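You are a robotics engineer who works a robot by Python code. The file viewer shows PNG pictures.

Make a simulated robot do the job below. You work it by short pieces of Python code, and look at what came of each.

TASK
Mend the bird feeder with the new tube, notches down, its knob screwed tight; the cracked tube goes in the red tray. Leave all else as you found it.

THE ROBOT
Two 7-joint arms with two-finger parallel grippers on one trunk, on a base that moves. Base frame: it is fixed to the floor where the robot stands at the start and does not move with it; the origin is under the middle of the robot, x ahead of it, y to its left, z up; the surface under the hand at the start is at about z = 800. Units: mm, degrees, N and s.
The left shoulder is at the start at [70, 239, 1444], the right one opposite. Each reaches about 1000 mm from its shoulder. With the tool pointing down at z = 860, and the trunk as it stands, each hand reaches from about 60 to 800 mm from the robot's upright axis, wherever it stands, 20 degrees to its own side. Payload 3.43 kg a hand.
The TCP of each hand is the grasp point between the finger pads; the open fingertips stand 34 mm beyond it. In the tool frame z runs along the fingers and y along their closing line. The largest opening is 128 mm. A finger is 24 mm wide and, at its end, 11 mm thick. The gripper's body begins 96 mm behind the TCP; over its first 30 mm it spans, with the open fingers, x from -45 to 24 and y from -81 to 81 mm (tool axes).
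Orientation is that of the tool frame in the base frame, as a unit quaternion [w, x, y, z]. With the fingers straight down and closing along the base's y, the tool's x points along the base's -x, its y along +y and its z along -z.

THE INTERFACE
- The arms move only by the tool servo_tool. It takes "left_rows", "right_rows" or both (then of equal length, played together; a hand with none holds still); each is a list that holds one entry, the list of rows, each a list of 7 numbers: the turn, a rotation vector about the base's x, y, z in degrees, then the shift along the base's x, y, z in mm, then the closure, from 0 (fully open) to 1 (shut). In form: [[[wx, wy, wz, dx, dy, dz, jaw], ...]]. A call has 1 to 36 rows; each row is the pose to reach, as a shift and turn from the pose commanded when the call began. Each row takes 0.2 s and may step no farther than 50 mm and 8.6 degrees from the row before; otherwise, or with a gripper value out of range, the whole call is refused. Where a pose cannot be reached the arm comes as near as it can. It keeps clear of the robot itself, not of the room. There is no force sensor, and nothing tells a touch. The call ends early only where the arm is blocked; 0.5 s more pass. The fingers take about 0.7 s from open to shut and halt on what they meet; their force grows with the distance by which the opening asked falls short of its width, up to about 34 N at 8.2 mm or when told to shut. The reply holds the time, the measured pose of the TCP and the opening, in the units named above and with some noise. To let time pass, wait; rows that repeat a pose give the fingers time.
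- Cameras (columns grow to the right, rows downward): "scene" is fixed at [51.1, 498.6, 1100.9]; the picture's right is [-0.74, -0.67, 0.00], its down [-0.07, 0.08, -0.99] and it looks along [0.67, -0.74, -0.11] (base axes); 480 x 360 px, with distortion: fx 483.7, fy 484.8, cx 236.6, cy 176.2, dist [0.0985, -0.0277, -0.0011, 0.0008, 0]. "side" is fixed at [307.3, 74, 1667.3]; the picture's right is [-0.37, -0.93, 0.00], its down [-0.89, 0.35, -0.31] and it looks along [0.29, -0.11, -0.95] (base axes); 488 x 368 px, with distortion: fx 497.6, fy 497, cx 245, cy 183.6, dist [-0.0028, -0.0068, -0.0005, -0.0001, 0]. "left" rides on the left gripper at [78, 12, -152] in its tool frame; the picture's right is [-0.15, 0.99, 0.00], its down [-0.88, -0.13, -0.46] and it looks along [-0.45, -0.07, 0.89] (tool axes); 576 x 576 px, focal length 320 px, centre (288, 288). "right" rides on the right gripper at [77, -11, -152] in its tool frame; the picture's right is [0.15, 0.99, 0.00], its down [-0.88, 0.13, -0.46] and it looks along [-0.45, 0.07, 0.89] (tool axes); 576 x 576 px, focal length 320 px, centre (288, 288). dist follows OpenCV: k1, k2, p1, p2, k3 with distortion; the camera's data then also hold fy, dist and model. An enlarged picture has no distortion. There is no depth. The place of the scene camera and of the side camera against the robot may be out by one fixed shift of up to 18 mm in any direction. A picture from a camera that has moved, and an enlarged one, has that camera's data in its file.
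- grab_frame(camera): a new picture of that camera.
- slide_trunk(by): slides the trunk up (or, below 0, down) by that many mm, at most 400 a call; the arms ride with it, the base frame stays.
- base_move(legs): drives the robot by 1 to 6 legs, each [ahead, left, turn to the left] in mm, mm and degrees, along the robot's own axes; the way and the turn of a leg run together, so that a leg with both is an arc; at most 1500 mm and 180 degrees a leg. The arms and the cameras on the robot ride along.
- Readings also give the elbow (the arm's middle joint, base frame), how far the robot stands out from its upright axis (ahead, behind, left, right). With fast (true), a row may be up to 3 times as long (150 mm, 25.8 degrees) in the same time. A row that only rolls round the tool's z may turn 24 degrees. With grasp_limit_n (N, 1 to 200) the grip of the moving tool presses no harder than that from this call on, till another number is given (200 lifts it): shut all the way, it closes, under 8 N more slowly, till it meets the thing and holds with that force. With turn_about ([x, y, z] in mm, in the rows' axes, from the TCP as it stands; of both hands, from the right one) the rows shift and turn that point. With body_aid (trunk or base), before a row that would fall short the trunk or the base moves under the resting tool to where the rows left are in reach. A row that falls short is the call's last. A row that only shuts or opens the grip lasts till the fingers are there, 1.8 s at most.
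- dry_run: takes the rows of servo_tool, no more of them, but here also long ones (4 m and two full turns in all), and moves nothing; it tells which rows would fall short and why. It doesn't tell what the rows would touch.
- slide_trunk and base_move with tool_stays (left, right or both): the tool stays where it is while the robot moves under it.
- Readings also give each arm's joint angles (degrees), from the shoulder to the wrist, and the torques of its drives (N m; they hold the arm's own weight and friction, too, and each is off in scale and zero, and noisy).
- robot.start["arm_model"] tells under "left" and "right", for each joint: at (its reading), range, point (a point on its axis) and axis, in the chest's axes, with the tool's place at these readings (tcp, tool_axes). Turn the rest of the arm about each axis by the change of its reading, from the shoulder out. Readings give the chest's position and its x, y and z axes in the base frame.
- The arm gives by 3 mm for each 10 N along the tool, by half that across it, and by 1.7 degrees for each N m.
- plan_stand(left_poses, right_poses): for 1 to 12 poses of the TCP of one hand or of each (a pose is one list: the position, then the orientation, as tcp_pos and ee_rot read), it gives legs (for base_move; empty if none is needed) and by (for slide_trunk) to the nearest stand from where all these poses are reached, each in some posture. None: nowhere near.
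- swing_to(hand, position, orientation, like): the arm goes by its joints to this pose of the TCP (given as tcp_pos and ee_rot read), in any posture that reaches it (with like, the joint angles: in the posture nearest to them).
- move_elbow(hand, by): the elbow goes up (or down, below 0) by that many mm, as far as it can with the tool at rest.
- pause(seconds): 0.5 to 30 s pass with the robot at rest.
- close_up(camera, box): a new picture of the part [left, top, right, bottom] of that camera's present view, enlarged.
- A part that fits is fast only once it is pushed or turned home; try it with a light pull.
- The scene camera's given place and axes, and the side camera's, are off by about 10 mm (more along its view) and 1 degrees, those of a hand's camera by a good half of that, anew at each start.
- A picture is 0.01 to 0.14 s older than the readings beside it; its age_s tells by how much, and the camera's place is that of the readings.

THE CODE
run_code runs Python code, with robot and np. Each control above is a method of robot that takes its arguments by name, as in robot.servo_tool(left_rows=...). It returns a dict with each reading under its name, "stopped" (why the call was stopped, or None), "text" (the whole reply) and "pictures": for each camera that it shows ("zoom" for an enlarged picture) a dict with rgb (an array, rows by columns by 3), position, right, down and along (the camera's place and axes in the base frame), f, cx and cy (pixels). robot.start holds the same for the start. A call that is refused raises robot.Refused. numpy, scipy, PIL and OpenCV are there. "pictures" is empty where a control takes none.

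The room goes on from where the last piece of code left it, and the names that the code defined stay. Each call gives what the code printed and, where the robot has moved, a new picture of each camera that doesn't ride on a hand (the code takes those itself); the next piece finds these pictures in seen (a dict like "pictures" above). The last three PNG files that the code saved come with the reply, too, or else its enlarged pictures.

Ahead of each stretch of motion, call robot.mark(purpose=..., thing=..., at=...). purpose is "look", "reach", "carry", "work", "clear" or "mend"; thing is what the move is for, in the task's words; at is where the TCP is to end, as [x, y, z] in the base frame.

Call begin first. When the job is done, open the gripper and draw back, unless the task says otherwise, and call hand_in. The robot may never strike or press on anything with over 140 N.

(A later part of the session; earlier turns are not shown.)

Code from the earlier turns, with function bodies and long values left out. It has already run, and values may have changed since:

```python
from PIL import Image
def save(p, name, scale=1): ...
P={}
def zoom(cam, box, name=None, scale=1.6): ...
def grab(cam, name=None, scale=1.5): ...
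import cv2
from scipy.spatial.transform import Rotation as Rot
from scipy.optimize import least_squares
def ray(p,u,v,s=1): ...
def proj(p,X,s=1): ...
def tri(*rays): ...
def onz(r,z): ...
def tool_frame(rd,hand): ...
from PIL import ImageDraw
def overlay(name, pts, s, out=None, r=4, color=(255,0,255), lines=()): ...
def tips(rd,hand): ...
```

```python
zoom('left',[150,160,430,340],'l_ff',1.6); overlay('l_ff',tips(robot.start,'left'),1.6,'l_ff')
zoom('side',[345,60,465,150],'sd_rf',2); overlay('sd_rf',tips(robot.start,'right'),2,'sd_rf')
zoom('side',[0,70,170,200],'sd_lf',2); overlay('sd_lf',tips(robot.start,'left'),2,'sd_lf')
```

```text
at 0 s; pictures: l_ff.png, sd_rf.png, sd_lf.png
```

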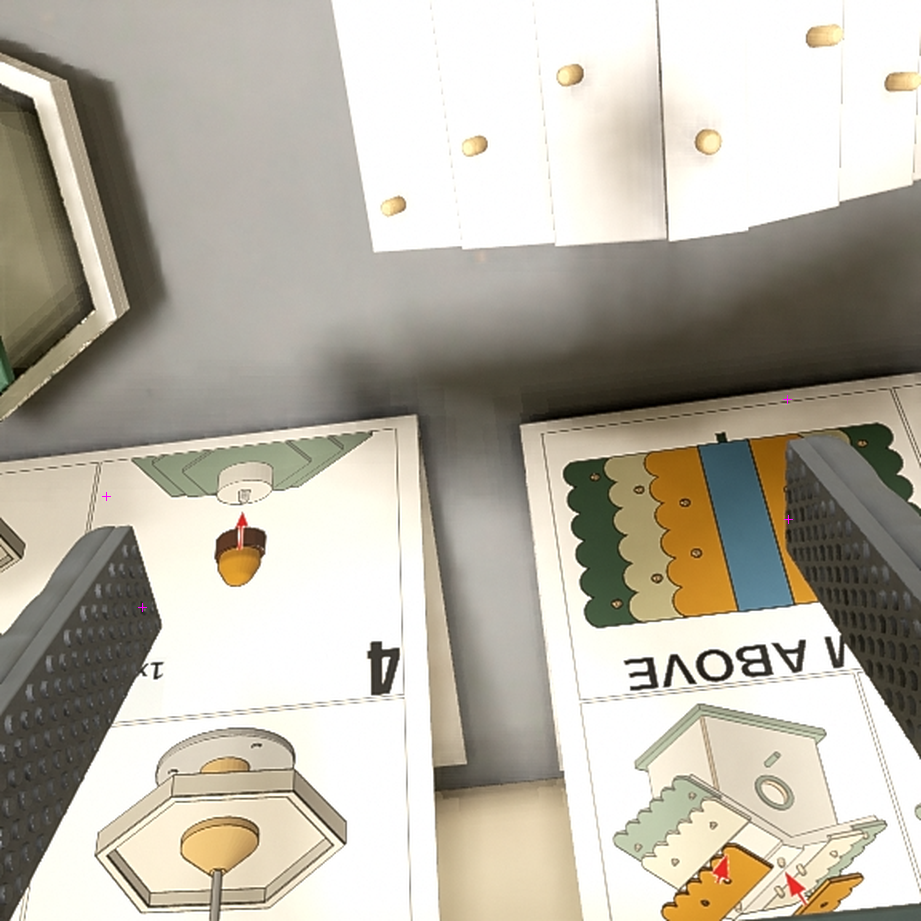

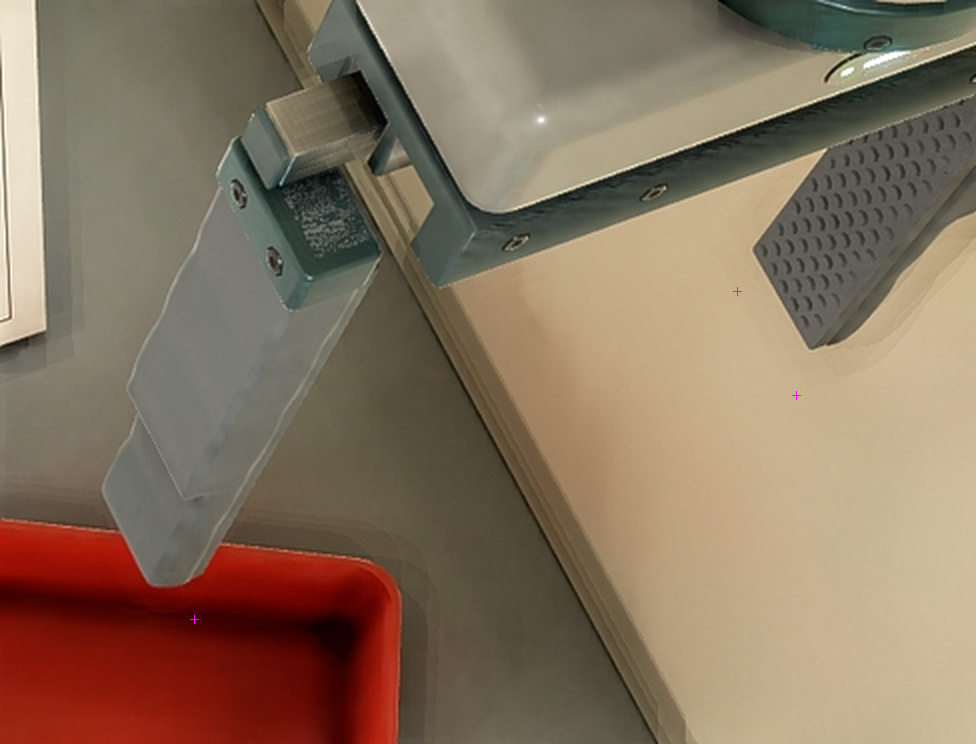

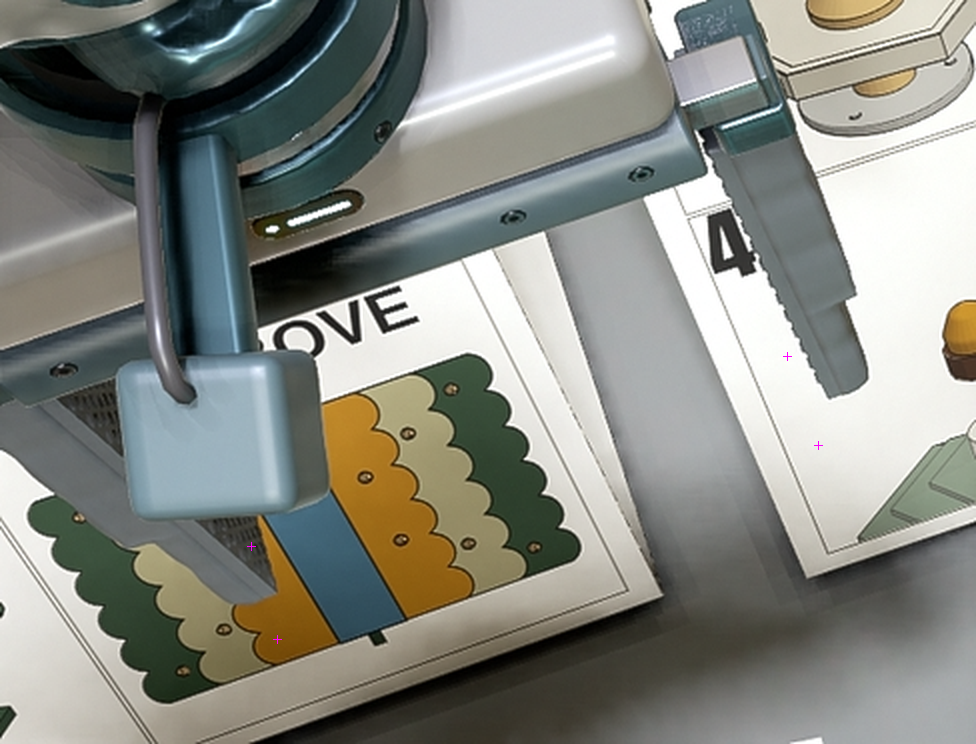

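```python
def camof(name):
    return {'sc':'scene','sd':'side','l':'left','r':'right','l0':'left','r0':'right'}[name.split('_')[0]]
CORR={c:np.zeros(6) for c in ['scene','side','left','right']}
def corrected(p,c):
    M=np.stack([p['right'],p['down'],p['along']],1).astype(float)
    U,_,Vt=np.linalg.svd(M); M=U@Vt
    M2=M@Rot.from_rotvec(np.radians(c[:3])).as_matrix()
    q=dict(p); q['position']=np.array(p['position'])+M@c[3:]; q['right'],q['down'],q['along']=M2.T
    return q
def C(name): return corrected(P[name],CORR[camof(name)])
def tp(rd,hand,x,sy):
    t,R=tool_frame(rd,hand); return t+R@np.array([x,sy*64,34])
S=robot.start
OBS=[] # (pic,scale,uv,func(params)->X,sigma px)
def addk(pic,s,uv,X,sig=3): OBS.append((pic,s,np.array(uv,float),(lambda v,X=X:X),sig))
for pic,s,hand,L in [('sc_rf',2,'right',[((538,490),-12,-1),((637,501),12,-1),((275,567),12,1)]),
  ('sc_lf',2,'left',[((741,510),-12,-1),((807,514),12,-1),((189,534),12,1)]),
  ('r_ff',1.6,'right',[((117,368),12,-1),((119,490),-12,-1),((823,470),12,1),((787,579),-12,1)]),
  ('l_ff',1.6,'left',[((132,527),12,-1),((161,627),-12,-1),((788,439),12,1),((786,550),-12,1)]),
  ('sd_rf',2,'right',[((753,249),-12,-1),((811,347),12,-1)]),
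  ('sd_lf',2,'left',[((277,594),12,1),((829,397),12,-1)])]:
    for uv,x,sy in L: addk(pic,s,uv,tp(S,hand,x,sy))
V=dict(fx=548,fy=-10,ph=0,z1=955,R1=75,z2=965,R2=57,z3=975,R3=38,pht=0,zt=860,Rt=70,ztip=1035)
def hexv(k,zn,Rn,phn='ph',cx='fx',cy='fy'):
    return lambda v: np.array([v[cx]+v[Rn]*np.cos(np.radians(v[phn]+60*k)),v[cy]+v[Rn]*np.sin(np.radians(v[phn]+60*k)),v[zn]])
def addh(pic,s,L,ks,*a,sig=2,**kw):
    for uv,k in zip(L,ks): OBS.append((pic,s,np.array(uv,float),hexv(k,*a,**kw),sig))
addh('sd_f',2,[(174,260),(358,46),(655,85),(771,345),(584,573),(277,530)],[1,0,5,4,3,2],'z1','R1')
addh('sd_f',2,[(239,254),(385,85),(613,117),(704,322),(559,495),(321,463)],[1,0,5,4,3,2],'z2','R2')
addh('sd_f',2,[(314,251),(414,137),(568,158),(628,297),(530,412),(371,391)],[1,0,5,4,3,2],'z3','R3')
addh('l_f',1.6,[(142,66),(570,237),(700,628),(478,830)],[3,2,1,0],'z1','R1')
addh('l_f',1.6,[(149,173),(482,305),(596,610),(420,776)],[3,2,1,0],'z2','R2')
addh('l_f',1.6,[(165,294),(388,379),(474,587),(355,704)],[3,2,1,0],'z3','R3')
addh('sc_top',2,[(35,564),(350,636),(806,617),(881,531)],[1,2,3,4],'z1','R1')
addh('sc_top',2,[(139,499),(382,548),(727,538),(790,475)],[1,2,3,4],'z2','R2')
addh('sc_top',2,[(252,440),(415,472),(640,464),(687,426)],[1,2,3,4],'z3','R3')
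addh('r_f',1.6,[(741,686)],[5],'z1','R1'); addh('r_f',1.6,[(884,695)],[5],'z2','R2')
V.update(tx=548,ty=-10)
kw=dict(cx='tx',cy='ty')
addh('sd_f',2,[(303,612),(566,650),(722,455)],[2,3,4],'zt','Rt','pht',sig=3,**kw)
addh('l_f',1.6,[(431,102),(736,228),(823,525)],[3,2,1],'zt','Rt','pht',**kw)
addh('r_f',1.6,[(636,185),(508,462),(668,610)],[4,5,0],'zt','Rt','pht',**kw)
addh('sc_bot',2,[(133,262),(396,356),(783,323),(846,210),(253,157)],[1,2,3,4,0],'zt','Rt','pht',sig=4,**kw)
OBS.append(('sc_top',2,np.array([480,86.]),lambda v:np.array([v['fx'],v['fy'],v['ztip']]),2))
def addp(n,X0,L,sig=3,z=None):
    V.update({n+'x':X0[0],n+'y':X0[1]})
    if z is None: V[n+'z']=X0[2]
    for pic,s,uv in L: OBS.append((pic,s,np.array(uv,float),(lambda v,n=n,z=z:np.array([v[n+'x'],v[n+'y'],v[z or n+'z']])),sig))
V['ztab']=800
addp('s1',[470,-280,800],[('r_tray',1.6,(197,201)),('sd_t',2,(675,300))],z='ztab')
addp('s2',[490,-300,800],[('r_tray',1.6,(85,252)),('sd_t',2,(716,244))],z='ztab')
addp('s3',[370,-170,800],[('r_t',1.6,(286,119)),('sd_t',2,(522,723)),('sc_tube',2,(752,647))],z='ztab',sig=4)
addp('s4',[490,-90,800],[('r_f',1.6,(479,126)),('sc_bot',2,(832,537))],z='ztab')
addp('c1',[600,-250,800],[('r_ff',1.6,(440,594)),('sd_rf',2,(46,331))])
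addp('c2',[600,150,800],[('l_ff',1.6,(415,415)),('sd_lf',2,(808,577))])
addp('c3',[600,200,800],[('l_ff',1.6,(521,424)),('sd_lf',2,(662,596))])
cams=['scene','side','left','right']
def solve(verbose=True):
    keys=list(V)
    def f(x):
        v=dict(zip(keys,x[24:])); cc={c:x[6*i:6*i+6] for i,c in enumerate(cams)}
        cache={}; r=[]
        for pic,s,uv,fn,sig in OBS:
            if pic not in cache: cache[pic]=corrected(P[pic],cc[camof(pic)])
            r.append((proj(cache[pic],fn(v),s)-uv)/sig)
        for c in cams:
            r.append(cc[c]/(np.array([1,1,1,15,15,15.]) if c in('scene','side') else np.array([.6,.6,.6,5,5,6.])))
        return np.concatenate(r)
    x0=np.concatenate([CORR[c] for c in cams]+[[V[k] for k in keys]])
    R=least_squares(f,x0,loss='soft_l1')
    for i,c in enumerate(cams): CORR[c]=R.x[6*i:6*i+6].copy()
    V.update(dict(zip(keys,R.x[24:])))
    if verbose:
        sd=np.sqrt(np.diag(np.linalg.pinv(R.jac.T@R.jac)))
        print({c:np.round(CORR[c],2).tolist() for c in cams}); print({k:(round(float(V[k]),1),round(float(sd[24+i]),1)) for i,k in enumerate(keys)})
        res=R.fun[:2*len(OBS)].reshape(-1,2)
        print('rms',res.std().round(2)); 
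        for o,e in zip(OBS,res):
            if np.abs(e).max()>1.8: print(o[0],o[2],e*o[4])
solve()
```

```text
{'scene': [-0.43, 0.47, -1.42, 11.16, 0.08, -4.74], 'side': [-0.03, 0.13, -0.2, -3.31, 9.08, 3.03], 'left': [0.02, -0.23, -0.61, -1.2, -4.95, -10.07], 'right': [-0.44, 1.23, 0.18, -0.16, 3.71, 6.02]}
{'fx': (542.4, 0.4), 'fy': (-19.7, 0.4), 'ph': (0.2, 0.1), 'z1': (957.9, 0.4), 'R1': (73.5, 0.2), 'z2': (968.3, 0.4), 'R2': (56.5, 0.2), 'z3': (977.3, 0.4), 'R3': (37.7, 0.1), 'pht': (0.1, 0.2), 'zt': (868.6, 0.6), 'Rt': (70.3, 0.2), 'ztip': (1035.7, 0.5), 'tx': (542.2, 0.6), 'ty': (-19.7, 0.5), 'ztab': (800.7, 0.8), 's1x': (488.1, 0.9), 's1y': (-294.8, 0.8), 's2x': (502.1, 0.9), 's2y': (-317.9, 0.9), 's3x': (369.4, 0.9), 's3y': (-177.2, 0.8), 's4x': (508.7, 1.0), 's4y': (-80.8, 0.9), 'c1x': (643.3, 1.7), 'c1y': (-272.9, 1.2), 'c1z': (807.5, 3.3), 'c2x': (650.9, 3.8), 'c2y': (144.2, 1.1), 'c2z': (807.6, 9.9), 'c3x': (661.9, 5.5), 'c3y': (189.6, 1.6), 'c3z': (806.4, 13.9)}
rms 0.59
sc_rf [275. 567.] [ 6.5 -1.8]
sc_lf [741. 510.] [-6. -4.]
sd_f [358.  46.] [ 4.3 -1.4]
at 0 s; pictures: none, as the robot has not moved
```

```python
F=np.array([V['fx'],V['fy']])
def onaxis(name,u,v,s,c):
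    p=C(name); o,d=ray(p,u,v,s)
    n=np.array([c[0]-o[0],c[1]-o[1],0]); n/=np.linalg.norm(n)
    t=((np.array([c[0],c[1],0])-o)@n)/(d@n); X=o+t*d
    side=np.array([n[1],-n[0],0])
    return round(float((X-np.array([c[0],c[1],0]))@side),1), round(float(X[2]),1)
for nm,uv in dict(yl=(407,185),yr=(550,185),btl=(397,222),btr=(559,224),bbl=(396,304),bbr=(557,306),wtl=(380,305),wtr=(571,307),wbl=(380,400),wbr=(569,402),tl=(308,690),tr=(627,690)).items():
    print(nm,onaxis('sc_top',*uv,2,F))
for nm,uv in dict(tl=(363,290),tr=(642,292),tl2=(364,10),tr2=(650,10),footl=(260,565),footr=(728,565),cone=(500,155)).items():
    print(nm,onaxis('sc_bot',*uv,2,F))
print('tube bottom front', onz(ray(C('sc_bot'),500,332,2),858))
# new tube rim
def circ_fit(obs,x0):
    def f(x):
        r=[]
        for name,s,uv in obs:
            X=onz(ray(C(name),*uv,s),x[2]); 
            r.append((np.hypot(X[0]-x[0],X[1]-x[1])-x[3])*(0.3 if name.startswith('sc') else 1))
        return r
    R=least_squares(f,x0); return R.x,R.fun
obs=[('r_t',1.6,uv) for uv in [(610,153),(768,330),(500,642),(345,470),(700,182),(690,540)]]+[('sd_t',2,uv) for uv in [(478,455),(569,545),(393,535),(490,622)]]+[('sc_tube',2,uv) for uv in [(370,120),(653,141),(490,92),(530,169)]]
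x,e=circ_fit(obs,[425,-165,900,27]); print(x,e); NT=x
for nm,uv in dict(bl=(349,585),br=(626,610),tl=(367,190),tr=(648,210),gl=(368,155),gr=(651,178)).items():
    print(nm,onaxis('sc_tube',*uv,2,NT[:2]))
for uv in [(133,437),(177,358),(125,500),(215,632),(412,417)]:
    X=onz(ray(C('r_t'),*uv,1.6),V['ztab']); print(X, np.hypot(*(X[:2]-NT[:2])), np.degrees(np.arctan2(*(X[:2]-NT[:2])[::-1])))
for a,b in [((368,122),(655,358)),((100,505),(660,97)),((525,818),(308,62)),((816,505),(287,308))]:
    print(tri(ray(C('r_tray'),*a,1.6),ray(C('sd_t'),*b,2)))
```

```text
yl (-11.9, 1019.0)
yr (11.9, 1019.4)
btl (-13.4, 1012.7)
btr (13.5, 1012.9)
bbl (-13.3, 998.9)
bbr (13.5, 999.1)
wtl (-16.0, 998.7)
wtr (15.9, 999.0)
wbl (-15.7, 982.7)
wbr (15.9, 982.9)
tl (-26.9, 933.0)
tr (26.8, 933.9)
tl (-26.2, 857.3)
tr (27.1, 857.5)
tl2 (-26.9, 911.9)
tr2 (27.2, 912.7)
footl (-45.0, 802.6)
footr (45.0, 803.3)
cone (-0.6, 884.1)
tube bottom front [525.   -2.1 858. ]
[ 418.7 -162.2  895.3   27. ] [ 0.3  0.1 -0.2  0.   0.1 -0.  -0.   0.1  0.3 -0.7  0.1  0.   0.   0.2]
bl (-27.2, 799.5)
br (26.7, 800.3)
tl (-27.2, 880.6)
tr (26.8, 881.3)
gl (-27.3, 887.7)
gr (27.1, 887.7)
[ 417.3 -188.9  800.7] 26.728363315725996 -92.98072433405125
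[ 404.6 -184.8  800.7] 26.622778515980514 -121.96861454109587
[ 427.  -187.3  800.7] 26.46290372774779 -71.69693448280394
[ 445.2 -163.7  800.7] 26.53610243740008 -3.17749714602338
[ 406.5 -139.7  800.7] 25.63647507483651 118.47676649085847
(array([ 465.7, -264.1,  833.5]), array([1.4, 1.4]))
(array([ 547.9, -306.6,  840.7]), array([1.3, 1.3]))
(array([ 608.6, -198.9,  834.2]), array([0.1, 0.1]))
(array([ 525.8, -154. ,  834.7]), array([0.5, 0.5]))
at 0 s; pictures: none, as the robot has not moved
```

```python
P['sd_0']=robot.start['pictures']['side']; P['sc_0']=robot.start['pictures']['scene']
print('edge',[onz(ray(C('sd_0'),*uv),800.7) for uv in [(80,364),(200,318),(340,262),(458,216)]])
for a,b in [((359,57),(169,274)),((395,279),(143,199))]:
    print('house eave',tri(ray(C('l0'),*a,1.5),ray(C('sd_0'),*b)))
print('sheet top', tri(ray(C('sc_lf'),178,442,2),ray(C('sd_0'),46,15)))
print('ridge', tri(ray(C('l0'),527,274,1.5),ray(C('sd_0'),81,209)))
def smooth(n):
    t=np.arange(1,n+1)/n
    return t
rows=[[0,0,-225*t,(F[0]-598.9)*t,(F[1]-172.7)*t,0,0.4*t] for t in smooth(28)]+[[0,0,-225,F[0]-598.9,F[1]-172.7,-30,0.5],[0,0,-225,F[0]-598.9,F[1]-172.7,-58,0.5]]
r=robot.dry_run(left_rows=[rows]); print(r['text']); print(r.keys())
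rows2=rows+[[0,0,-225+a,F[0]-598.9,F[1]-172.7,-58,0.5] for a in (90,180,270,330,360)]
r=robot.dry_run(left_rows=[rows2]); print(r['text'])
```

```text
edge [array([370.3, 338.2, 800.7]), array([368. , 131.7, 800.7]), array([ 368.5, -125.9,  800.7]), array([ 366.9, -356.8,  800.7])]
house eave (array([438.3, 148.3, 899. ]), array([0.4, 0.4]))
house eave (array([565.3, 148.2, 902.4]), array([0.1, 0.1]))
sheet top (array([ 793.4,  160.7, 1075.2]), array([19.3, 19.3]))
ridge (array([565.1, 232.3, 955.6]), array([0.6, 0.6]))
every row is in reach
dict_keys(['stopped', 'text', 'every row is in reach', 'pictures'])
left hand would fall short: row 35 (row 35: joint 6, 7 at its end (1 is at the shoulder); short by 1.0 mm and 26.0 degrees; another posture of the arm reaches the last pose; with body_aid the robot looks for a place from which the rows are in reach)
at 0 s; pictures: scene, side
```

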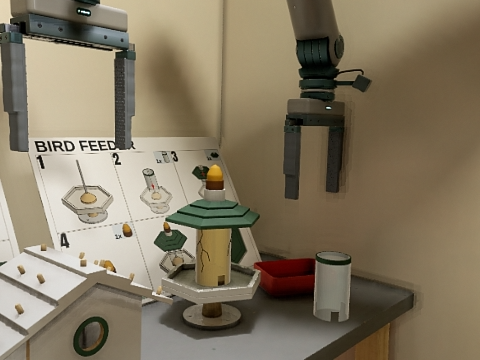

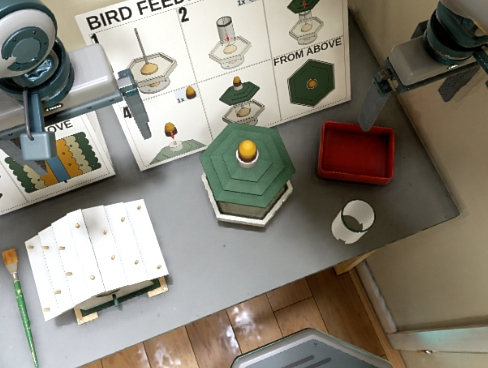

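```python
for a in (-235,-245,-255):
    rows=[[0,0,a*t,(F[0]-598.9)*t,(F[1]-172.7)*t,0,0.4*t] for t in smooth(30)]+[[0,0,a,F[0]-598.9,F[1]-172.7,-58,0.5]]
    print(a,robot.dry_run(left_rows=[rows])['text'])
# commanded state of each hand: x,y,z,yaw(deg about base z, tool pointing down),jaw
CMD={'left':np.array([598.9,172.7,1093.7,0,0.]),'right':np.array([535.2,-278.8,999.8,0,0.])}
LAST={'r':robot.start}
def jaw(gap): return float(np.clip(1-gap/128.,0,1))
def mkrows(hand,poses):
    c=CMD[hand]
    return [[[0.,0.,float(p[3]-c[3]),float(p[0]-c[0]),float(p[1]-c[1]),float(p[2]-c[2]),float(np.clip(p[4],0,1))] for p in poses]]
def yawof(rd,hand):
    t,R=tool_frame(rd,hand); return np.degrees(np.arctan2(-R[0,1],R[1,1]))
def show(rd,hands=('left','right')):
    for h in hands:
        t,R=tool_frame(rd,h)
        print(h,'tcp',t,'cmd',CMD[h][:4],'yaw %.1f'%yawof(rd,h),'tilt',np.round(np.degrees(R[:2,2]),2).tolist(),'gap',rd[h+'_finger_gap'],'\n   q',rd[h+'_joint angles'],'tau',rd[h+'_joint torques'],'elbow',rd[h+'_elbow'])
    print('t',rd['t'],'stopped',rd['stopped'],'chest',rd['chest position'])
def play(left=None,right=None,dry=False,quiet=False,**kw):
    a={}
    if left is not None: a['left_rows']=mkrows('left',left)
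    if right is not None: a['right_rows']=mkrows('right',right)
    if dry:
        r=robot.dry_run(**a); print('dry:',r['text']); return r
    r=robot.servo_tool(**a,**kw)
    if left is not None: CMD['left']=np.array(left[-1],float)
    if right is not None: CMD['right']=np.array(right[-1],float)
    LAST['r']=r
    if not quiet: show(r,[h for h,x in(('left',left),('right',right)) if x is not None])
    if r['stopped']: print('STOPPED',r['text'])
    return r
def path(start,wps,v=32.,w=8.0,blend=25.,ease=0.25,n=None):
    """rows along a polyline with rounded corners and eased ends"""
    pts=[np.array(start,float)]+[np.array(p,float) for p in wps]
    L=[max(np.linalg.norm(b[:3]-a[:3])/v,abs(b[3]-a[3])/w,1e-3) for a,b in zip(pts,pts[1:])]
    dense=[pts[0]]
    for i in range(1,len(pts)-1):
        a,b,c=pts[i-1:i+2]
        fa=min(0.45,blend/max(np.linalg.norm(b[:3]-a[:3]),1e-6)); fc=min(0.45,blend/max(np.linalg.norm(c[:3]-b[:3]),1e-6))
        p0=b+(a-b)*fa; p2=b+(c-b)*fc
        for t in np.linspace(0,1,12): dense.append((1-t)**2*p0+2*t*(1-t)*b+t*t*p2)
    dense.append(pts[-1]); D=np.array(dense)
    s=np.concatenate([[0],np.cumsum([max(np.linalg.norm(b[:3]-a[:3])/v,abs(b[3]-a[3])/w,1e-6) for a,b in zip(D,D[1:])])])
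    N=n or int(np.ceil(s[-1]))+2
    wt=np.ones(N)
    if N>=5: wt[0]=0.5; wt[-1]=0.35; wt[-2]=0.75; wt[1]=0.85
    elif N>=3: wt[0]=0.7; wt[-1]=0.5
    u=np.cumsum(wt)/wt.sum()*s[-1]
    return [np.array([np.interp(x,s,D[:,k]) for k in range(5)]) for x in u]
```

```text
-235 every row is in reach
-245 every row is in reach
-255 every row is in reach
at 0 s; pictures: scene, side
```

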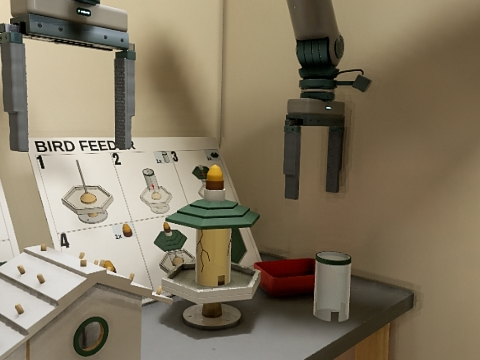

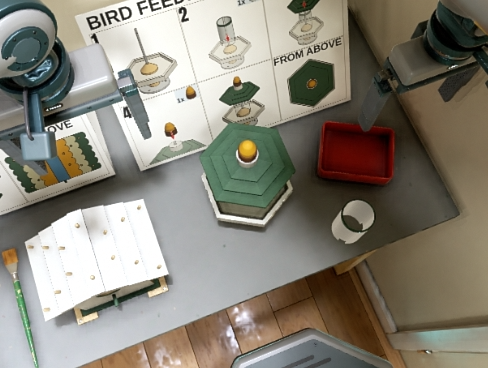

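```python
robot.mark(purpose='reach',thing='knob',at=[float(F[0]),float(F[1]),1036.0])
ps=path(CMD['left'],[[F[0],F[1],1082,-228,jaw(52)]],w=7.9)
print(len(ps))
r=play(left=ps)
zoom('scene',[165,130,265,215],'sc_1',2)
zoom('left',[188,170,388,370],'l_1',1.6)
def ring(c,z,r,n=48): return [[c[0]+r*np.cos(a),c[1]+r*np.sin(a),z] for a in np.linspace(0,2*np.pi,n+1)]
def ov(name,s,pts=(),lines=()):
    P['tmp']=C(name); overlay('tmp',pts,s,name,lines=lines)
ov('l_1',1.6,tips(r,'left')+[[F[0],F[1],V['ztip']]],[ring(F,1013,13.5),ring(F,999,16)])
ov('sc_1',2,tips(r,'left')+[[F[0],F[1],V['ztip']]])
```

```text
31
left tcp [ 540.3  -20.1 1082.3] cmd [ 542.4  -19.7 1082.  -228. ] yaw 131.8 tilt [-0.16, 0.2] gap 52.1 
   q [86.9, 12.6, -105.3, 99.7, 84.0, -74.9, -139.7] tau [23.6, -0.69, 10.31, -0.18, -0.3, 0.25, 0.37] elbow [491.5, 305.0, 1411.9]
t 7.5 stopped None chest [5.9, 0.3, 1444.6]
at 7 s; pictures: scene, side, l_1.png, sc_1.png
```

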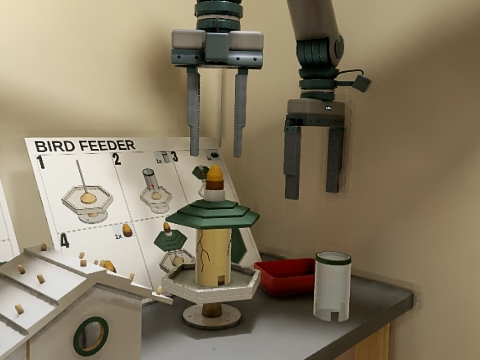

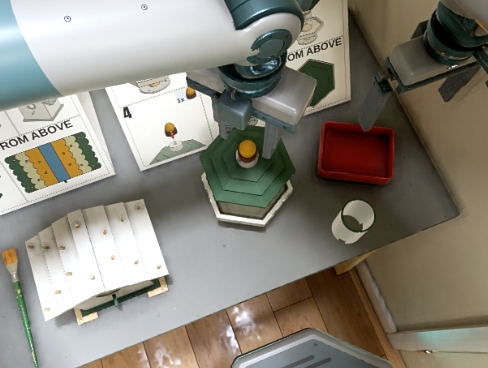

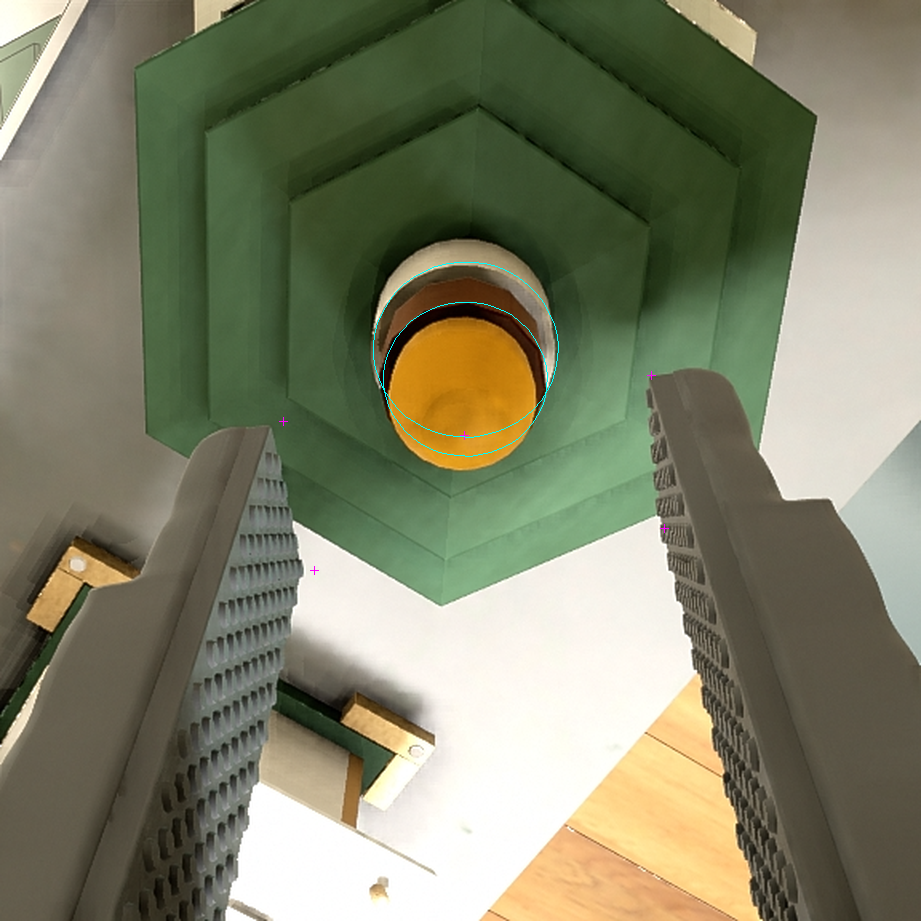

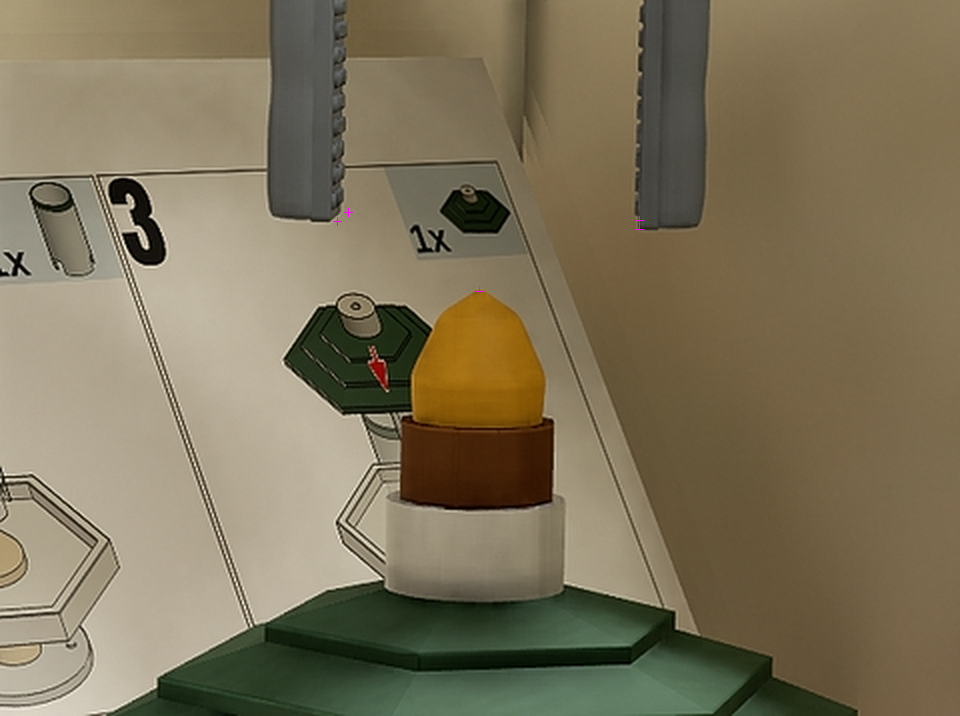

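```python
def addh_auto(pic,s,L,*a,**kw):
    for uv in L:
        k=int(np.argmin([np.linalg.norm(proj(C(pic),hexv(k,*a)(V),s)-uv) for k in range(6)]))
        addh(pic,s,[uv],[k],*a,**kw)
addh_auto('l_1',1.6,[(136,68),(815,117),(441,605),(146,432)],'z1','R1')
addh_auto('l_1',1.6,[(207,131),(738,167),(444,558),(209,418)],'z2','R2')
addh_auto('l_1',1.6,[(290,202),(478,107),(649,223),(626,417),(449,496),(288,396)],'z3','R3')
# finger corners with a free pad offset
V['pad']=0.8
OBS[:]=[o for o in OBS if o[0] not in('sc_rf','sc_lf','r_ff','l_ff','sd_rf','sd_lf')]
def addf(pic,s,rd,hand,L,sig=3):
    t,R=tool_frame(rd,hand); g=rd[hand+'_finger_gap']/2
    for uv,x,sy in L: OBS.append((pic,s,np.array(uv,float),(lambda v,x=x,sy=sy:t+R@np.array([x,sy*(g+v['pad']),34])),sig))
for pic,s,hand,L in [('sc_rf',2,'right',[((538,490),-12,-1),((637,501),12,-1),((275,567),12,1)]),
  ('sc_lf',2,'left',[((741,510),-12,-1),((807,514),12,-1),((189,534),12,1)]),
  ('r_ff',1.6,'right',[((117,368),12,-1),((119,490),-12,-1),((823,470),12,1),((787,579),-12,1)]),
  ('l_ff',1.6,'left',[((132,527),12,-1),((161,627),-12,-1),((788,439),12,1),((786,550),-12,1)]),
  ('sd_rf',2,'right',[((753,249),-12,-1),((811,347),12,-1)]),
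  ('sd_lf',2,'left',[((277,594),12,1),((829,397),12,-1)])]: addf(pic,s,S,hand,L)
addf('l_1',1.6,r,'left',[((268,426),12,-1),((651,376),12,1)])
addf('sc_1',2,r,'left',[((331,221),-12,-1),((641,228),-12,1)])
solve()
rr=[robot.grab_frame(camera='left') for i in range(4)]
print([x.get('left_tcp_pos') for x in rr],[x['pictures']['left']['position'] for x in rr], P['l_1']['position'])
```

```text
{'scene': [-0.4, 0.44, -1.4, 11.79, 0.52, -6.86], 'side': [0.03, 0.17, -0.2, -3.75, 10.06, 1.04], 'left': [-0.05, -0.15, -0.65, -0.82, -5.28, -11.59], 'right': [-0.47, 0.69, 0.08, 1.7, 3.75, 3.88]}
{'fx': (542.2, 0.2), 'fy': (-19.8, 0.2), 'ph': (0.2, 0.1), 'z1': (957.8, 0.3), 'R1': (73.8, 0.2), 'z2': (968.2, 0.3), 'R2': (56.7, 0.1), 'z3': (977.2, 0.3), 'R3': (37.8, 0.1), 'pht': (0.1, 0.2), 'zt': (867.9, 0.5), 'Rt': (70.6, 0.2), 'ztip': (1035.8, 0.4), 'tx': (542.3, 0.4), 'ty': (-20.0, 0.3), 'ztab': (799.8, 0.7), 's1x': (487.9, 0.8), 's1y': (-296.3, 0.8), 's2x': (501.9, 0.8), 's2y': (-319.6, 0.9), 's3x': (368.9, 0.7), 's3y': (-177.9, 0.8), 's4x': (509.0, 0.8), 's4y': (-81.7, 0.8), 'c1x': (645.2, 0.0), 'c1y': (-287.7, 0.0), 'c1z': (803.6, 0.0), 'c2x': (655.3, 0.0), 'c2y': (145.6, 0.0), 'c2z': (810.2, 0.0), 'c3x': (652.9, 0.0), 'c3y': (182.9, 0.0), 'c3z': (808.9, 0.0), 'pad': (1.1, 0.2)}
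rms 0.5
sd_f [358.  46.] [ 3.9 -1.4]
[None, None, None, None] [array([ 584.2,  -85.9, 1234.3]), array([ 584.2,  -85.9, 1234.3]), array([ 584.2,  -85.9, 1234.3]), array([ 584.2,  -85.9, 1234.3])] [ 584.2  -85.9 1234.3]
at 7 s; pictures: none, as the robot has not moved
```

```python
F=np.array([V['fx'],V['fy']])
CMD['left'][:3]=[540.5,-20.0,1082.2]
r=play(left=path(CMD['left'],[[F[0],F[1],1036,-228,jaw(40)]],v=20))
zoom('scene',[165,145,265,220],'sc_2',2)
ov('sc_2',2,tips(r,'left')+[[F[0],F[1],V['ztip']]])
zoom('left',[208,200,388,380],'l_2',1.6)
ov('l_2',1.6,tips(r,'left')+[[F[0],F[1],V['ztip']]],[ring(F,1013,13.5),ring(F,999,16)])
```

```text
left tcp [ 542.9  -19.9 1037. ] cmd [ 542.2  -19.8 1036.  -228. ] yaw 131.8 tilt [-0.09, -0.21] gap 39.4 
   q [82.8, 12.0, -107.2, 97.0, 80.2, -72.3, -140.6] tau [23.12, -0.58, 10.05, 0.15, -0.3, 0.41, 0.34] elbow [490.6, 297.7, 1380.3]
t 8.9 stopped None chest [5.9, 0.4, 1444.6]
at 9 s; pictures: scene, side, sc_2.png, l_2.png
```

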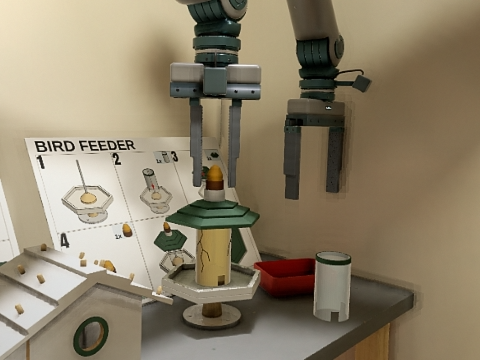

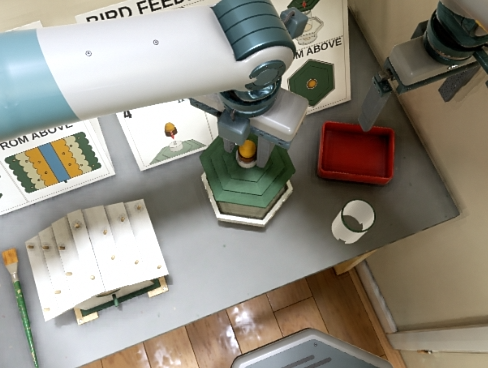

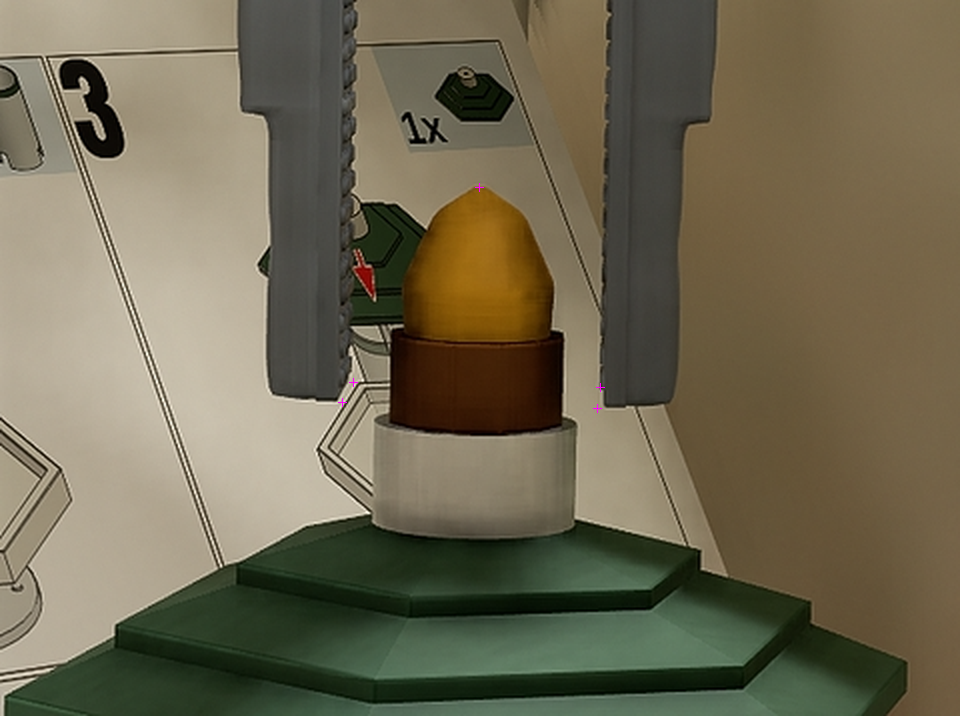

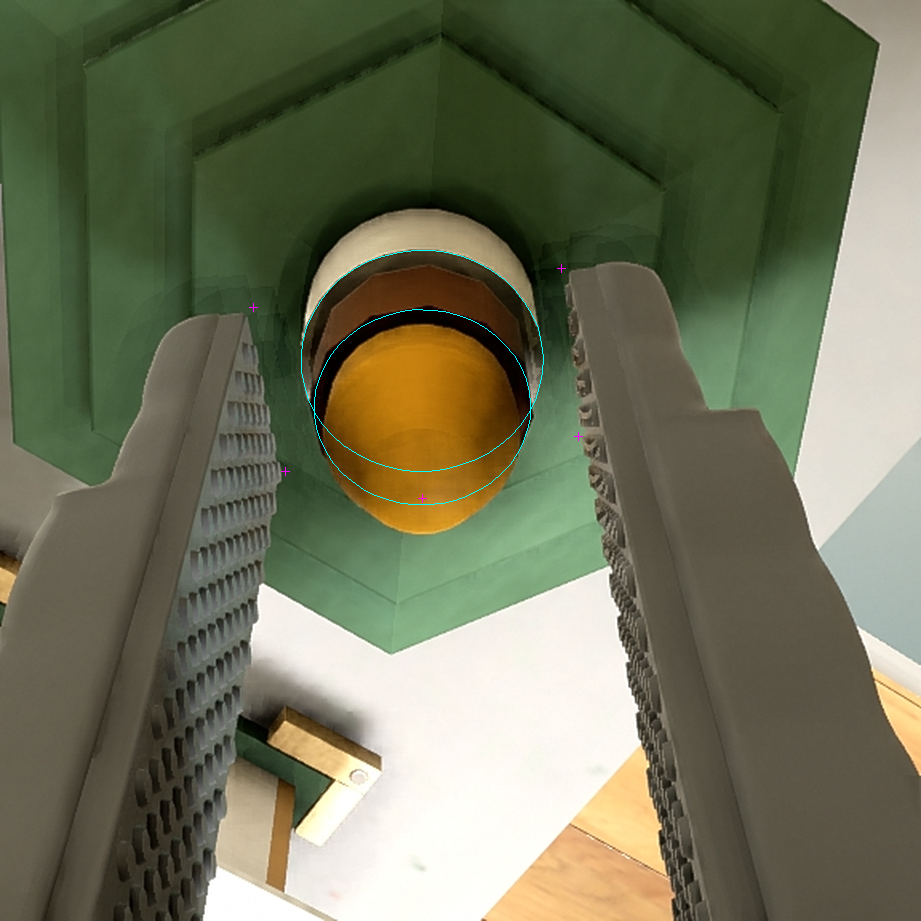

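```python
robot.mark(purpose='work',thing='knob',at=[float(F[0]),float(F[1]),1036.0])
c=CMD['left'].copy(); c[4]=1
ps=[c.copy()]
for a in (4,12,24,40,58,76,90):
    p=c.copy(); p[3]+=a; ps.append(p)
r=play(left=ps)
zoom('scene',[150,145,280,335],'sc_3',2)
zoom('left',[208,200,388,380],'l_3',1.6)
ov('l_3',1.6,tips(r,'left')+[[F[0],F[1],V['ztip']]]+[hexv(k,'z3','R3')(V) for k in range(6)],[ring(F,1013,13.5),ring(F,999,16)])
zoom('scene',[180,155,250,207],'sc_3b',2)
```

```text
left tcp [ 543.   -19.4 1037. ] cmd [ 542.2  -19.8 1036.  -138. ] yaw -138.1 tilt [0.19, -0.17] gap 26.6 
   q [78.9, 13.2, -101.7, 97.3, 76.8, -77.3, -51.3] tau [22.56, -0.38, 10.54, 0.25, -0.05, 0.26, 0.38] elbow [486.8, 305.6, 1357.1]
t 11.3 stopped None chest [7.9, -0.1, 1441.7]
at 11 s; pictures: scene, side, sc_3.png, l_3.png, sc_3b.png
```

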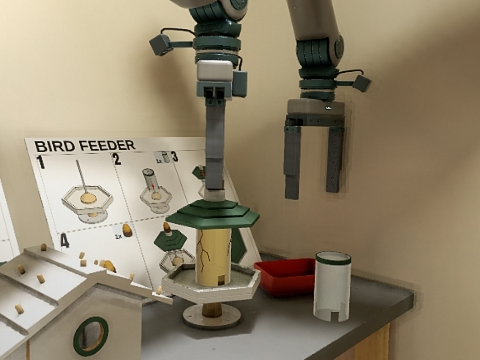

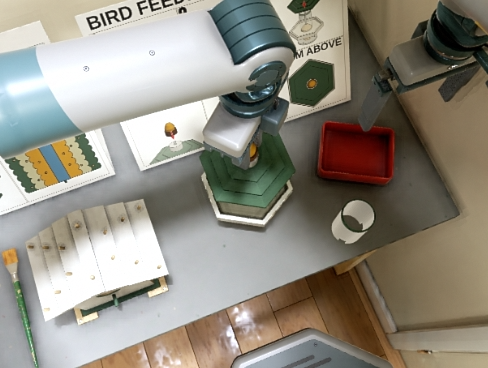

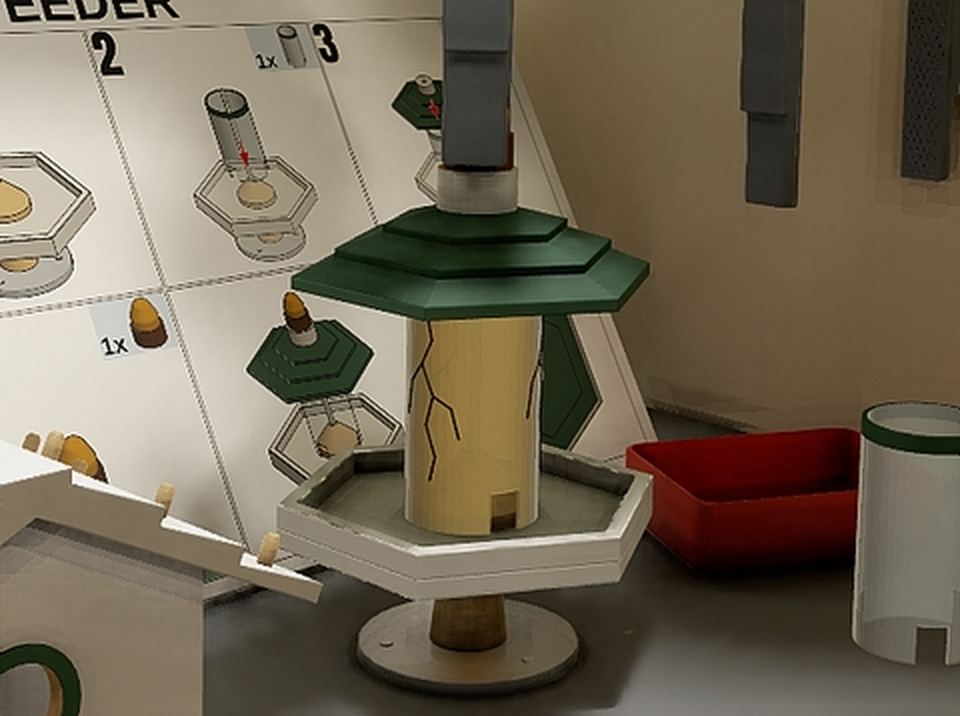

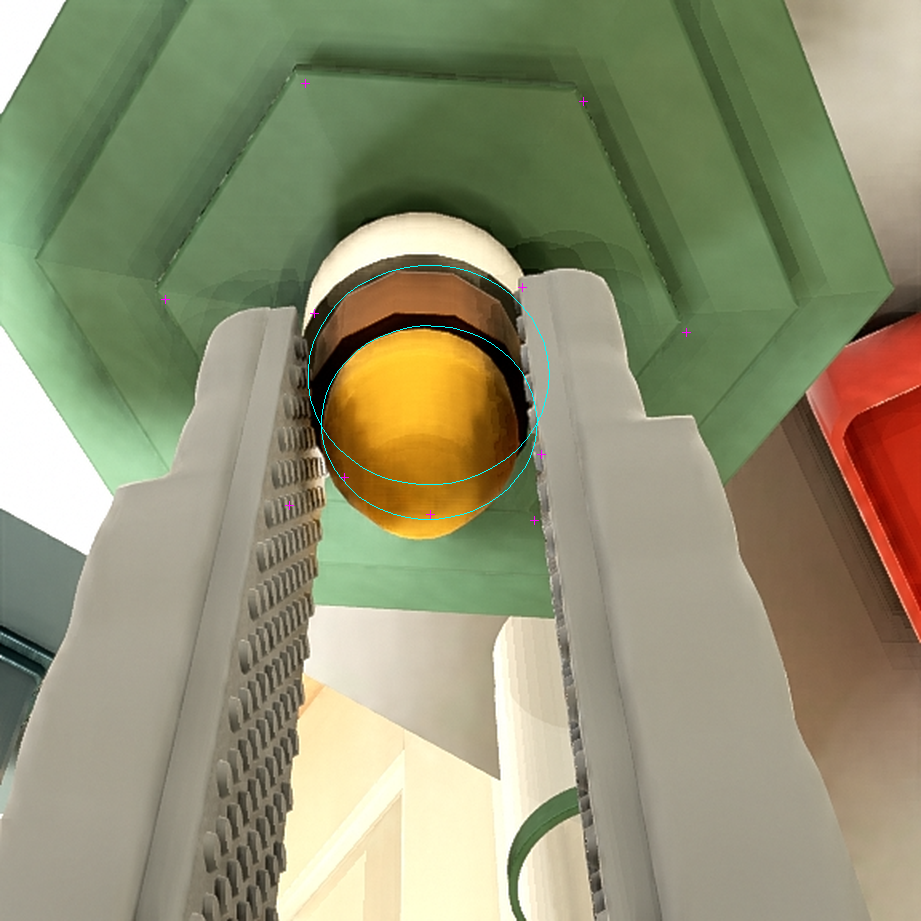

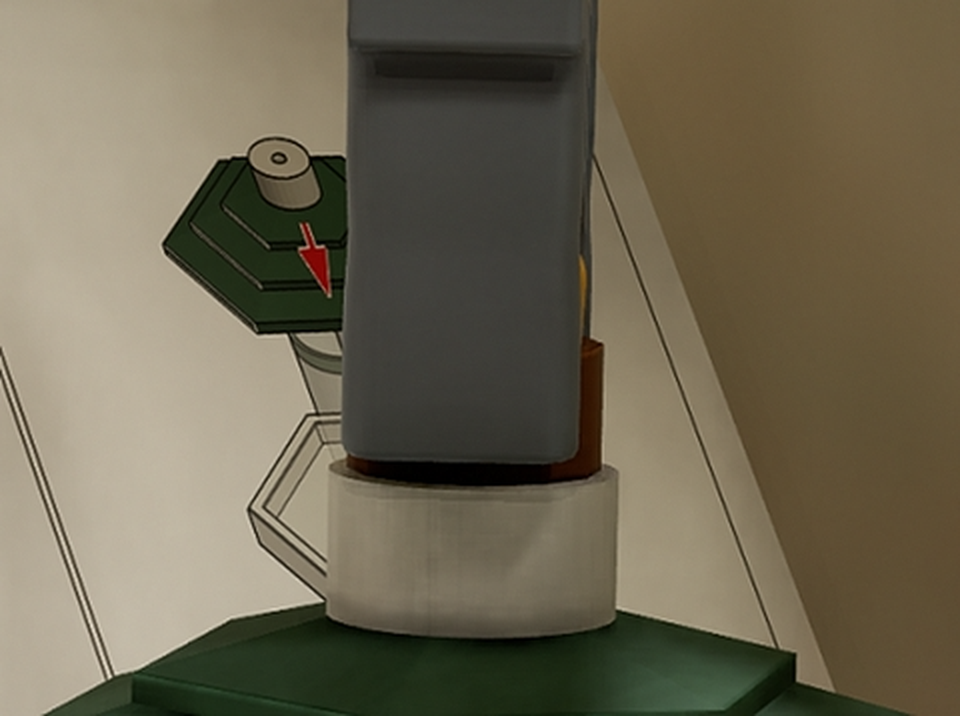

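```python
def roll(hand,ang,w=21.):
    c=CMD[hand].copy(); N=int(np.ceil(abs(ang)/w))+1
    wt=np.ones(N); wt[0]=0.55; wt[-1]=0.5
    out=[]
    for u in np.cumsum(wt)/wt.sum():
        p=c.copy(); p[3]+=ang*u; out.append(p)
    return out
ps=roll('left',216)
play(left=ps,dry=True)
r=play(left=ps)
zoom('scene',[180,155,250,207],'sc_4',2)
zoom('left',[208,200,388,380],'l_4',1.6)
ov('l_4',1.6,tips(r,'left')+[[F[0],F[1],V['ztip']]]+[hexv(k,'z3','R3')(V) for k in range(6)],[ring(F,1013,13.5),ring(F,999,16)])
```

```text
dry: every row is in reach
left tcp [ 542.1  -19.7 1037.9] cmd [ 542.2  -19.8 1036.    78. ] yaw 78.2 tilt [-0.25, -0.06] gap 26.6 
   q [62.1, 13.0, -78.9, 96.8, 63.4, -96.8, 157.8] tau [21.9, 0.23, 9.68, 0.99, -1.06, 0.11, 0.34] elbow [447.0, 303.5, 1244.6]
t 14.3 stopped None chest [5.5, 0.5, 1443.5]
at 14 s; pictures: scene, side, sc_4.png, l_4.png
```

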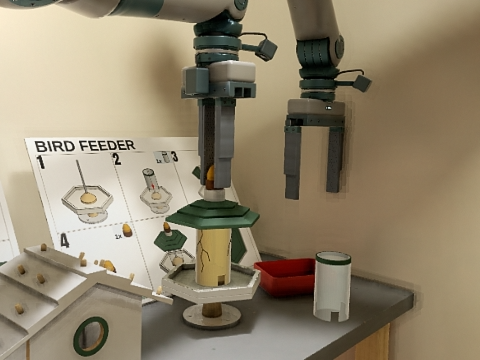

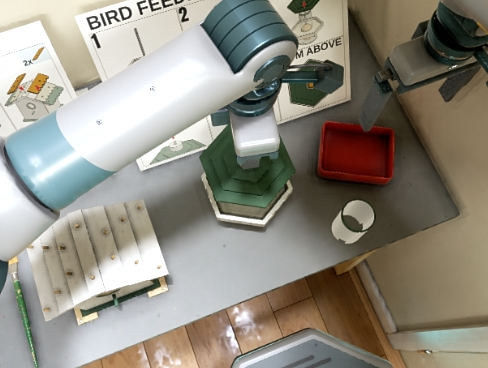

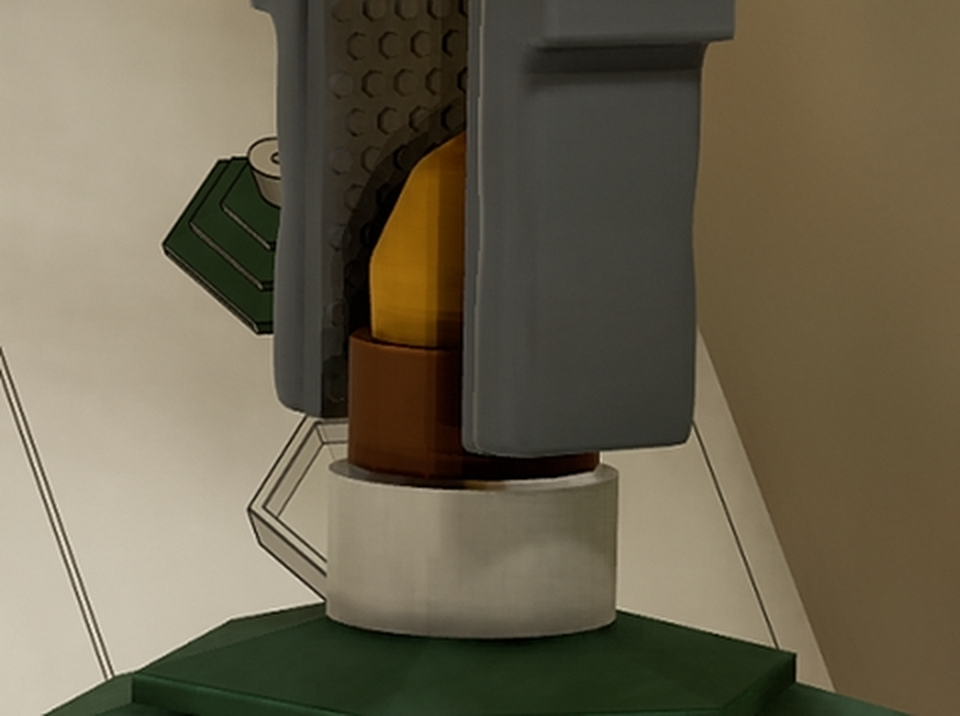

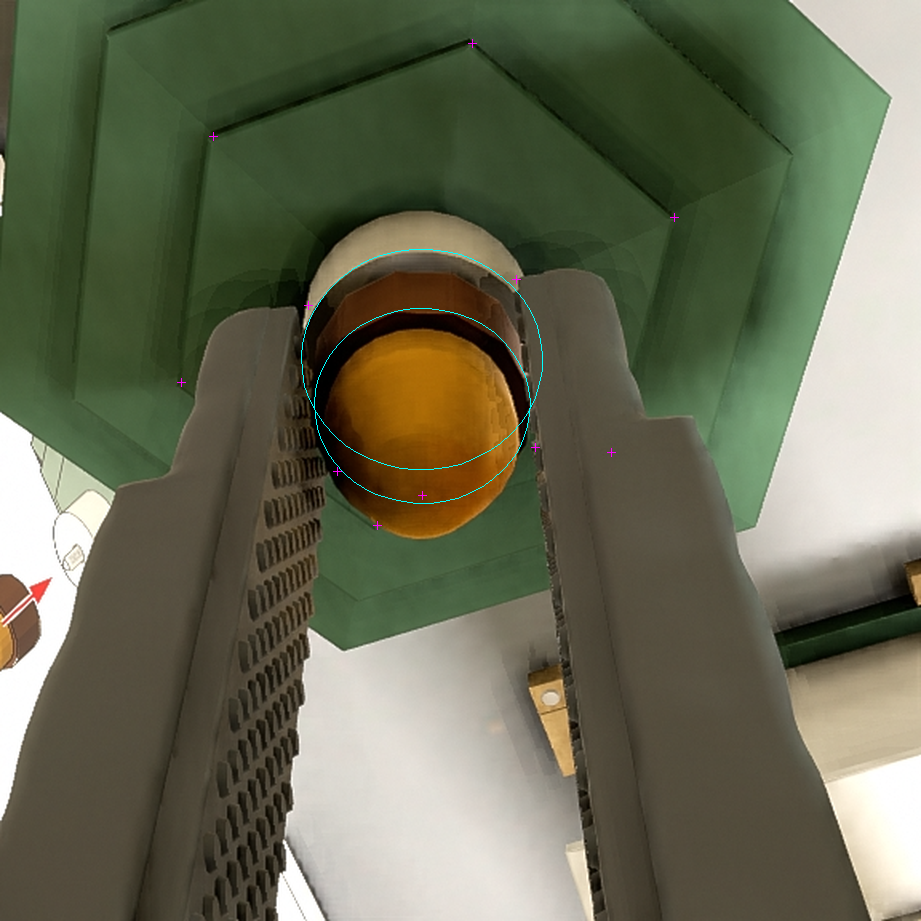

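```python
c=CMD['left'].copy()
ps=[c+[0,0,2.5,0,0],c+[0,0,4.5,0,0]]
r=play(left=ps)
zoom('scene',[180,155,250,207],'sc_5',2)
```

```text
left tcp [ 542.1  -19.7 1038. ] cmd [ 542.2  -19.8 1040.5   78. ] yaw 78.4 tilt [-0.34, -0.13] gap 26.6 
   q [62.0, 13.1, -78.8, 97.0, 63.4, -97.0, 158.0] tau [26.06, -0.02, 12.99, 2.02, -0.75, -0.2, 0.39] elbow [447.0, 303.5, 1244.6]
t 15.0 stopped None chest [6.4, -0.0, 1443.2]
at 15 s; pictures: scene, side, sc_5.png
```

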